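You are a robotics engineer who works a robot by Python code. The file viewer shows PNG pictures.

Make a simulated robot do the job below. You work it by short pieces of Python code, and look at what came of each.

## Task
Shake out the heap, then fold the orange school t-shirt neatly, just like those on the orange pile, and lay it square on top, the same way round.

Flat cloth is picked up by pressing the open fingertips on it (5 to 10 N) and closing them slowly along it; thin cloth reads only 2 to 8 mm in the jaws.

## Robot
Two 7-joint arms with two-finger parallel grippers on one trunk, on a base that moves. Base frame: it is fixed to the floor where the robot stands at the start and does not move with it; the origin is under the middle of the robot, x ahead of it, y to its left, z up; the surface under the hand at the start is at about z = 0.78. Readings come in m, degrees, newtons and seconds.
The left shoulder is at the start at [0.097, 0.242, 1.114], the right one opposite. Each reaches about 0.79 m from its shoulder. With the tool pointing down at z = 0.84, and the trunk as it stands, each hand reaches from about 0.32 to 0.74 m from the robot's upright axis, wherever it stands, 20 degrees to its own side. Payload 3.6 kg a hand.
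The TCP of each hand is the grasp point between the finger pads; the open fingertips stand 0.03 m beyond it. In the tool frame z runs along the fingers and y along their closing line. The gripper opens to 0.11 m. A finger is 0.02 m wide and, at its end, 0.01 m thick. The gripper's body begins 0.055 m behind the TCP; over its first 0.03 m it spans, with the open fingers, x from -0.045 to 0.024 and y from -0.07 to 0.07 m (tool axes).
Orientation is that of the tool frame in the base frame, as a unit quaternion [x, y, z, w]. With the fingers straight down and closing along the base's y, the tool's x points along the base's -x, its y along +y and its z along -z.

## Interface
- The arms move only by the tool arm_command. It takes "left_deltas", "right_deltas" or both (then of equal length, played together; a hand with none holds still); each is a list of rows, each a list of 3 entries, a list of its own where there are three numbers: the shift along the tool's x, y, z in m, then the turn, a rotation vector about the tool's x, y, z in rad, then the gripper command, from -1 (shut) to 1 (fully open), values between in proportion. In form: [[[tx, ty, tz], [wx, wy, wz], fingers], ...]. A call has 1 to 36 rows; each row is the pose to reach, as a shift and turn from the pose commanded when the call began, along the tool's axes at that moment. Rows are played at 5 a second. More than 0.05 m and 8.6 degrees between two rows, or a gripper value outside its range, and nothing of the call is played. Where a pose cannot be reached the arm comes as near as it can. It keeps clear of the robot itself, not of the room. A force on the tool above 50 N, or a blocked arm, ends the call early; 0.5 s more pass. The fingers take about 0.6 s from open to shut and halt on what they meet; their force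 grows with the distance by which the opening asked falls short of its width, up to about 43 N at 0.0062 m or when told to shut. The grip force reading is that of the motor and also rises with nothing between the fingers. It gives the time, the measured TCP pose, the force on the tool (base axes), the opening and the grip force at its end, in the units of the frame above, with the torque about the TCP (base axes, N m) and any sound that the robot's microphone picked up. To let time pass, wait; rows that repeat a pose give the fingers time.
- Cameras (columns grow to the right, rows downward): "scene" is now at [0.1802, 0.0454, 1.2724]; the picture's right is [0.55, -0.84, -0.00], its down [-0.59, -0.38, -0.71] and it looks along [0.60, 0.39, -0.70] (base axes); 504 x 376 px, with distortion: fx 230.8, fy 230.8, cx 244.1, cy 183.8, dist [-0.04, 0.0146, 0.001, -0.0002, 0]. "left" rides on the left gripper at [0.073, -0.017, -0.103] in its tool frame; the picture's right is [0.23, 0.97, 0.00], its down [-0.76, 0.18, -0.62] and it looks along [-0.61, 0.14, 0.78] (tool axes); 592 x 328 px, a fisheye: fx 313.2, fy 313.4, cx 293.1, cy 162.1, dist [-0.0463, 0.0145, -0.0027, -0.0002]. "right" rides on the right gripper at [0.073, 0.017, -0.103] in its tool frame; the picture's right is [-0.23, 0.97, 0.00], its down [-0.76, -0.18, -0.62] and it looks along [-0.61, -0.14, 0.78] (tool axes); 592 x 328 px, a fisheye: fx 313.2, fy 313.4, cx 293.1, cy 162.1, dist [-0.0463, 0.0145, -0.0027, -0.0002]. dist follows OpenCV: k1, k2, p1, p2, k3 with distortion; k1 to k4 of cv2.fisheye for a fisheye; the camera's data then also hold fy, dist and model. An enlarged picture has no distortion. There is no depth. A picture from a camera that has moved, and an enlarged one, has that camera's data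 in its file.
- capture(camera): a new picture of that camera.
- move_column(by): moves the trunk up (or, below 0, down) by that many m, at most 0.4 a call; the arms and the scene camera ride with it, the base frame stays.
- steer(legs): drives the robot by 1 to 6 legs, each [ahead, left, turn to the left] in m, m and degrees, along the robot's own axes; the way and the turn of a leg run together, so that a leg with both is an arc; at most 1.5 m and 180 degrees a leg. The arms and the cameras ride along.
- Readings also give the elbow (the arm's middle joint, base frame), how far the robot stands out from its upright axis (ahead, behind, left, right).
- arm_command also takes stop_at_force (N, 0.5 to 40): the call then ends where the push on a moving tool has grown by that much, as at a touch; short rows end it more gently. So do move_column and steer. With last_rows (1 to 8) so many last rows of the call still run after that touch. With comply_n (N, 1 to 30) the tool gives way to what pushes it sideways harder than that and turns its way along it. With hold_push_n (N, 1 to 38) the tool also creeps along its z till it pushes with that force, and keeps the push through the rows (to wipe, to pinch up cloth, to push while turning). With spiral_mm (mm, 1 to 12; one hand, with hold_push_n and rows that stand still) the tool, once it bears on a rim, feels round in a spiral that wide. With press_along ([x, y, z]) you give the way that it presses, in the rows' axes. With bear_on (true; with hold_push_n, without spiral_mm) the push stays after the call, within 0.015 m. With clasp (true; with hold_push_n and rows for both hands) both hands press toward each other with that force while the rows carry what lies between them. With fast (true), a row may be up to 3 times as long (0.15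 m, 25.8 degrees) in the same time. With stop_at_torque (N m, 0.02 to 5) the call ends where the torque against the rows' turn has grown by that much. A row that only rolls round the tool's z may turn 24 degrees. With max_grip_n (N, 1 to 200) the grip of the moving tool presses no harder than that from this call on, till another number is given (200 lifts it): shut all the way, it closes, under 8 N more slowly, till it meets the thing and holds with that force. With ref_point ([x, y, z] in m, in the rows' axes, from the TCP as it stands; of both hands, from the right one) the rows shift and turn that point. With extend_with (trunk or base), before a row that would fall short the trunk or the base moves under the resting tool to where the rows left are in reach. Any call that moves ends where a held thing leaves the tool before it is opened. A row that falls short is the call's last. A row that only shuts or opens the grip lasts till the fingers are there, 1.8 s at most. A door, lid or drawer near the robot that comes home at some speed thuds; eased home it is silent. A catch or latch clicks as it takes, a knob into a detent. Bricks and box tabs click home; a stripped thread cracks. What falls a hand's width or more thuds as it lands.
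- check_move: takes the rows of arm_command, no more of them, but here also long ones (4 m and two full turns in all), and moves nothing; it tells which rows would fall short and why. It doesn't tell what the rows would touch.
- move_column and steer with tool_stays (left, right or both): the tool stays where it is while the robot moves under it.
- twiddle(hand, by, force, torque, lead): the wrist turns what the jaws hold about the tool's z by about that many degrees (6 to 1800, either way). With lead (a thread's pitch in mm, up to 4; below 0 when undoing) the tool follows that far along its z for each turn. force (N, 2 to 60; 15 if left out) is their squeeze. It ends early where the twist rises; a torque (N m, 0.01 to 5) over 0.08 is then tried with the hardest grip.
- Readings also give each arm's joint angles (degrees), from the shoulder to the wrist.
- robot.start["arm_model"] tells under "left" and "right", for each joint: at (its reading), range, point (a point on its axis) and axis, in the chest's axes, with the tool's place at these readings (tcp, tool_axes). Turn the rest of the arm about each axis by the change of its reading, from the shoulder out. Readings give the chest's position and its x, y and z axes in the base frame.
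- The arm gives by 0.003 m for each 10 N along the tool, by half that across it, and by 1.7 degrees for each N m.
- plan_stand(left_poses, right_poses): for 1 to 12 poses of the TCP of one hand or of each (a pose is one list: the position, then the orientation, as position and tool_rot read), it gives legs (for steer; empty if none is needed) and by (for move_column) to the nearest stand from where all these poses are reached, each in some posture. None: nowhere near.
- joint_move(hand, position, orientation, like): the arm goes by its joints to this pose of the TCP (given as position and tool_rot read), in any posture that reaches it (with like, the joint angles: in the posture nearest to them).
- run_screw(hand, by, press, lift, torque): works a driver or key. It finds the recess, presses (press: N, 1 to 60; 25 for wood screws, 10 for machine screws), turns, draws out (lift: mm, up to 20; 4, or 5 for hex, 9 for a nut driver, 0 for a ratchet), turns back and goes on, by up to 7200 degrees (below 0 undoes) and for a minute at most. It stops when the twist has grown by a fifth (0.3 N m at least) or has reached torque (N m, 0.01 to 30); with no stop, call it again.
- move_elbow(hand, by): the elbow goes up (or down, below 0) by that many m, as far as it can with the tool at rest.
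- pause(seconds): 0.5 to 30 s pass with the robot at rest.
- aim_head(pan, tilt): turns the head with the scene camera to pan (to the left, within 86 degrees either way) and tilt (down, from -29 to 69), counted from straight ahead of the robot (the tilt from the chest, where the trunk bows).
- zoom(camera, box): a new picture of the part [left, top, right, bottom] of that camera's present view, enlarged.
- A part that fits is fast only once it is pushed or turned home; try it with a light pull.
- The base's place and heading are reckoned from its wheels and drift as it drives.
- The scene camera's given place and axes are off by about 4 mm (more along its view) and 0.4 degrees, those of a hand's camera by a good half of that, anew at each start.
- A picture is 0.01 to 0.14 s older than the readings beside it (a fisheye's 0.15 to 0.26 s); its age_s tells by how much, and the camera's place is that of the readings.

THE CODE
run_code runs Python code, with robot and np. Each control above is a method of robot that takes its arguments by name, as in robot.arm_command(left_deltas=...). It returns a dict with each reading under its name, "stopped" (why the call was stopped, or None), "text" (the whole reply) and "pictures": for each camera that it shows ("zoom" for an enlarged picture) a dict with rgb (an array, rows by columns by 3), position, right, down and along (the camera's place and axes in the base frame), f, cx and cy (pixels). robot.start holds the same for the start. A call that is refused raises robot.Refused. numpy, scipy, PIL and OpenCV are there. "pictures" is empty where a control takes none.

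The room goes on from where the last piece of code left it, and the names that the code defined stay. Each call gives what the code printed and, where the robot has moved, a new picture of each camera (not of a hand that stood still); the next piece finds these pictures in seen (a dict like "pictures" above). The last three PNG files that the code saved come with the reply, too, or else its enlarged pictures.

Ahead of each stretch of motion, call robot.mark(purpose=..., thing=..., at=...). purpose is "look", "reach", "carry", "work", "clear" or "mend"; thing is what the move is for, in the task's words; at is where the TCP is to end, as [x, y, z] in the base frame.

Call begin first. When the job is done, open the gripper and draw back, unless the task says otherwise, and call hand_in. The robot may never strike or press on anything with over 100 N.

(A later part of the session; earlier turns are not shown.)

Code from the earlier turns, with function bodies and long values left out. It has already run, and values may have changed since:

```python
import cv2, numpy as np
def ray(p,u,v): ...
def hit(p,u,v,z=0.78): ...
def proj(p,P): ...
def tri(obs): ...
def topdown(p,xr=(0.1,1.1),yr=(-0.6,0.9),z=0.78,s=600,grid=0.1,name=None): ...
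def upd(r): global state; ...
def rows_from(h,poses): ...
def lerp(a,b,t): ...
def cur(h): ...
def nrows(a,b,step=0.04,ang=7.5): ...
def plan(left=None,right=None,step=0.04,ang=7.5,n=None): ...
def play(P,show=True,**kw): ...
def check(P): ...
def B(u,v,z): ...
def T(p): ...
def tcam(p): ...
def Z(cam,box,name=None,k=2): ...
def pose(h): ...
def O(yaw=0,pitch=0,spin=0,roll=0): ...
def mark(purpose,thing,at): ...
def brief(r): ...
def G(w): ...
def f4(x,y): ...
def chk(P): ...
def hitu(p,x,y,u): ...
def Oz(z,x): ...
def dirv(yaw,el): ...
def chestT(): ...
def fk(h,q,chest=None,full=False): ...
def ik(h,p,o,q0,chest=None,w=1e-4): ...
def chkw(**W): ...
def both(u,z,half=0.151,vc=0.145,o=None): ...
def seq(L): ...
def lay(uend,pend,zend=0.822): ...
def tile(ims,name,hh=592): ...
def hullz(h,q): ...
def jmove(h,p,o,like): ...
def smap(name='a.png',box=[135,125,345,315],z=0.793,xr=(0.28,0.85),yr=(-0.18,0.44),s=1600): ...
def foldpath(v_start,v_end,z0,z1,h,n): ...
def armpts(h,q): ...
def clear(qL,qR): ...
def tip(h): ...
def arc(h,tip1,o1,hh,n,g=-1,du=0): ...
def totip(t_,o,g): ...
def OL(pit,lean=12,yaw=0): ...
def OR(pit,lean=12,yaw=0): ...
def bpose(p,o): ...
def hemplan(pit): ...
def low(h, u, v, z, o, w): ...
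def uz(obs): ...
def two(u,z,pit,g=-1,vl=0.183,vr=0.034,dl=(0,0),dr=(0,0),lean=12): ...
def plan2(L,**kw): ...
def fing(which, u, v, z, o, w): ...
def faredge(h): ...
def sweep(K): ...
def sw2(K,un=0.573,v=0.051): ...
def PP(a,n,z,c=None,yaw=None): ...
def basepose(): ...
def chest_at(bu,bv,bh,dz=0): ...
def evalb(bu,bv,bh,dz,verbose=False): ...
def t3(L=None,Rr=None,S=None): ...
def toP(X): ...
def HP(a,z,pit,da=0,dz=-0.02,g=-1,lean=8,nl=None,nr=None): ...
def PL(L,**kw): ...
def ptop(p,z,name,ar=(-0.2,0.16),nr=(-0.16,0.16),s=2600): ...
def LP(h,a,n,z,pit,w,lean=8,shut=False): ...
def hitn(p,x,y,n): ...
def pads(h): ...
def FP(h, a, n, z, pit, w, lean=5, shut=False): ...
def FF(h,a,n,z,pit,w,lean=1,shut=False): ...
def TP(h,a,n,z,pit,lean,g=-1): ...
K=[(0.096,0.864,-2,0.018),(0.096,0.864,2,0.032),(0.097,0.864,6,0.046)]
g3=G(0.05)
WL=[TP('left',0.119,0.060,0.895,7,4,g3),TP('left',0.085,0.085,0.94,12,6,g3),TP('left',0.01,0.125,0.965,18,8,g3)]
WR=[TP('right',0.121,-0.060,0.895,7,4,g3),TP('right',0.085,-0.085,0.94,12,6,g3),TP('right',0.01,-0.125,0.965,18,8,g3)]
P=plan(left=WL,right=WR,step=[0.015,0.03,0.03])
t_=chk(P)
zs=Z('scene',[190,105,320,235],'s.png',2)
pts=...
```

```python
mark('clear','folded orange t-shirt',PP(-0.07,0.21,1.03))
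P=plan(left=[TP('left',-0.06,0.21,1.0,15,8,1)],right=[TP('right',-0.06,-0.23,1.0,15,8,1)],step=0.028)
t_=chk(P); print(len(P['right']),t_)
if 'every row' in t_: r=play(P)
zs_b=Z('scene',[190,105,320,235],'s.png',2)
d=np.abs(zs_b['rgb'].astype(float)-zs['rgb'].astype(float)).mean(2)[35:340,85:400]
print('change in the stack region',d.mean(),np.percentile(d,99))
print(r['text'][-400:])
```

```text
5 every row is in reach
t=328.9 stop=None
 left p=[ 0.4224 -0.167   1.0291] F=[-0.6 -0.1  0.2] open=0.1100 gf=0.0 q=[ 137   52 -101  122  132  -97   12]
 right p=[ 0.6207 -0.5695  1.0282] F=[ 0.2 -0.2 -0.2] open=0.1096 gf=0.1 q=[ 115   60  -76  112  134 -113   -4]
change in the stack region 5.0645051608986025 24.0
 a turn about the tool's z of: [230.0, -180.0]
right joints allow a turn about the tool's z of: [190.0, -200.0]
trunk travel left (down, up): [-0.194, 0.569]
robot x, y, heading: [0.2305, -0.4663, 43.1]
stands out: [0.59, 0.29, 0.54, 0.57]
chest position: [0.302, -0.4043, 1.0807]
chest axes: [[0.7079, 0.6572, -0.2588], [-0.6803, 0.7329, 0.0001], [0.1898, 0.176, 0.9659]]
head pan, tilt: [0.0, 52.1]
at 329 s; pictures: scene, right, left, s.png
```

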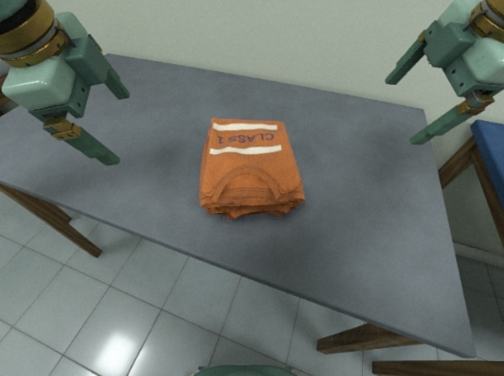

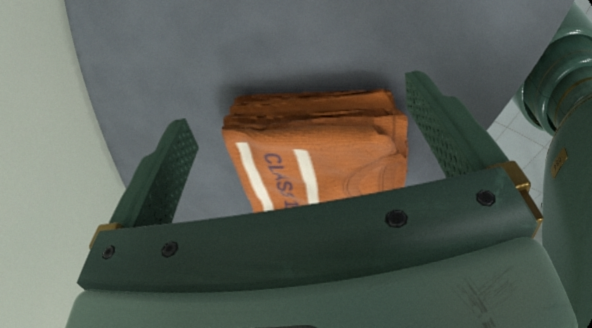

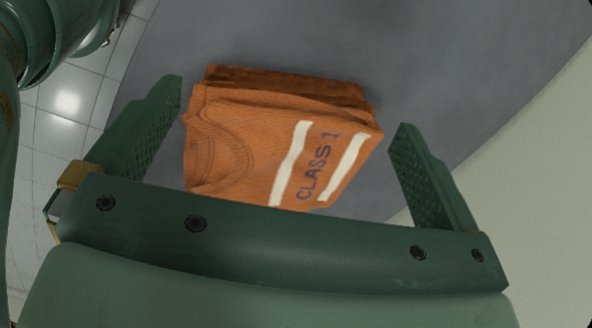

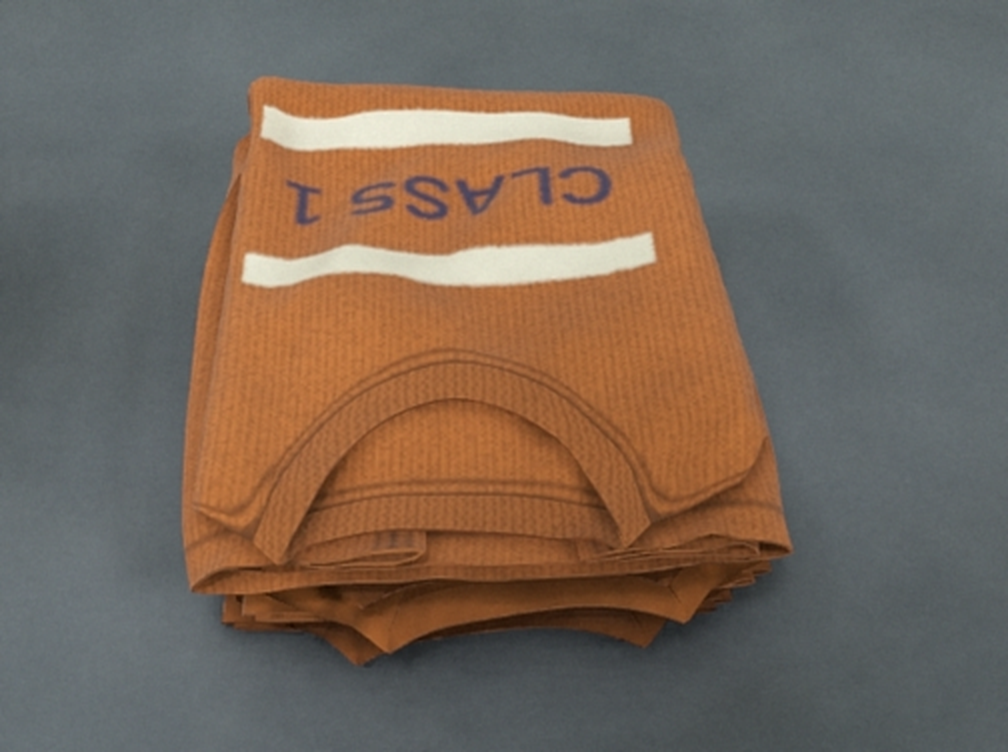

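Request:
hand_in()

```text
Handed in.
```

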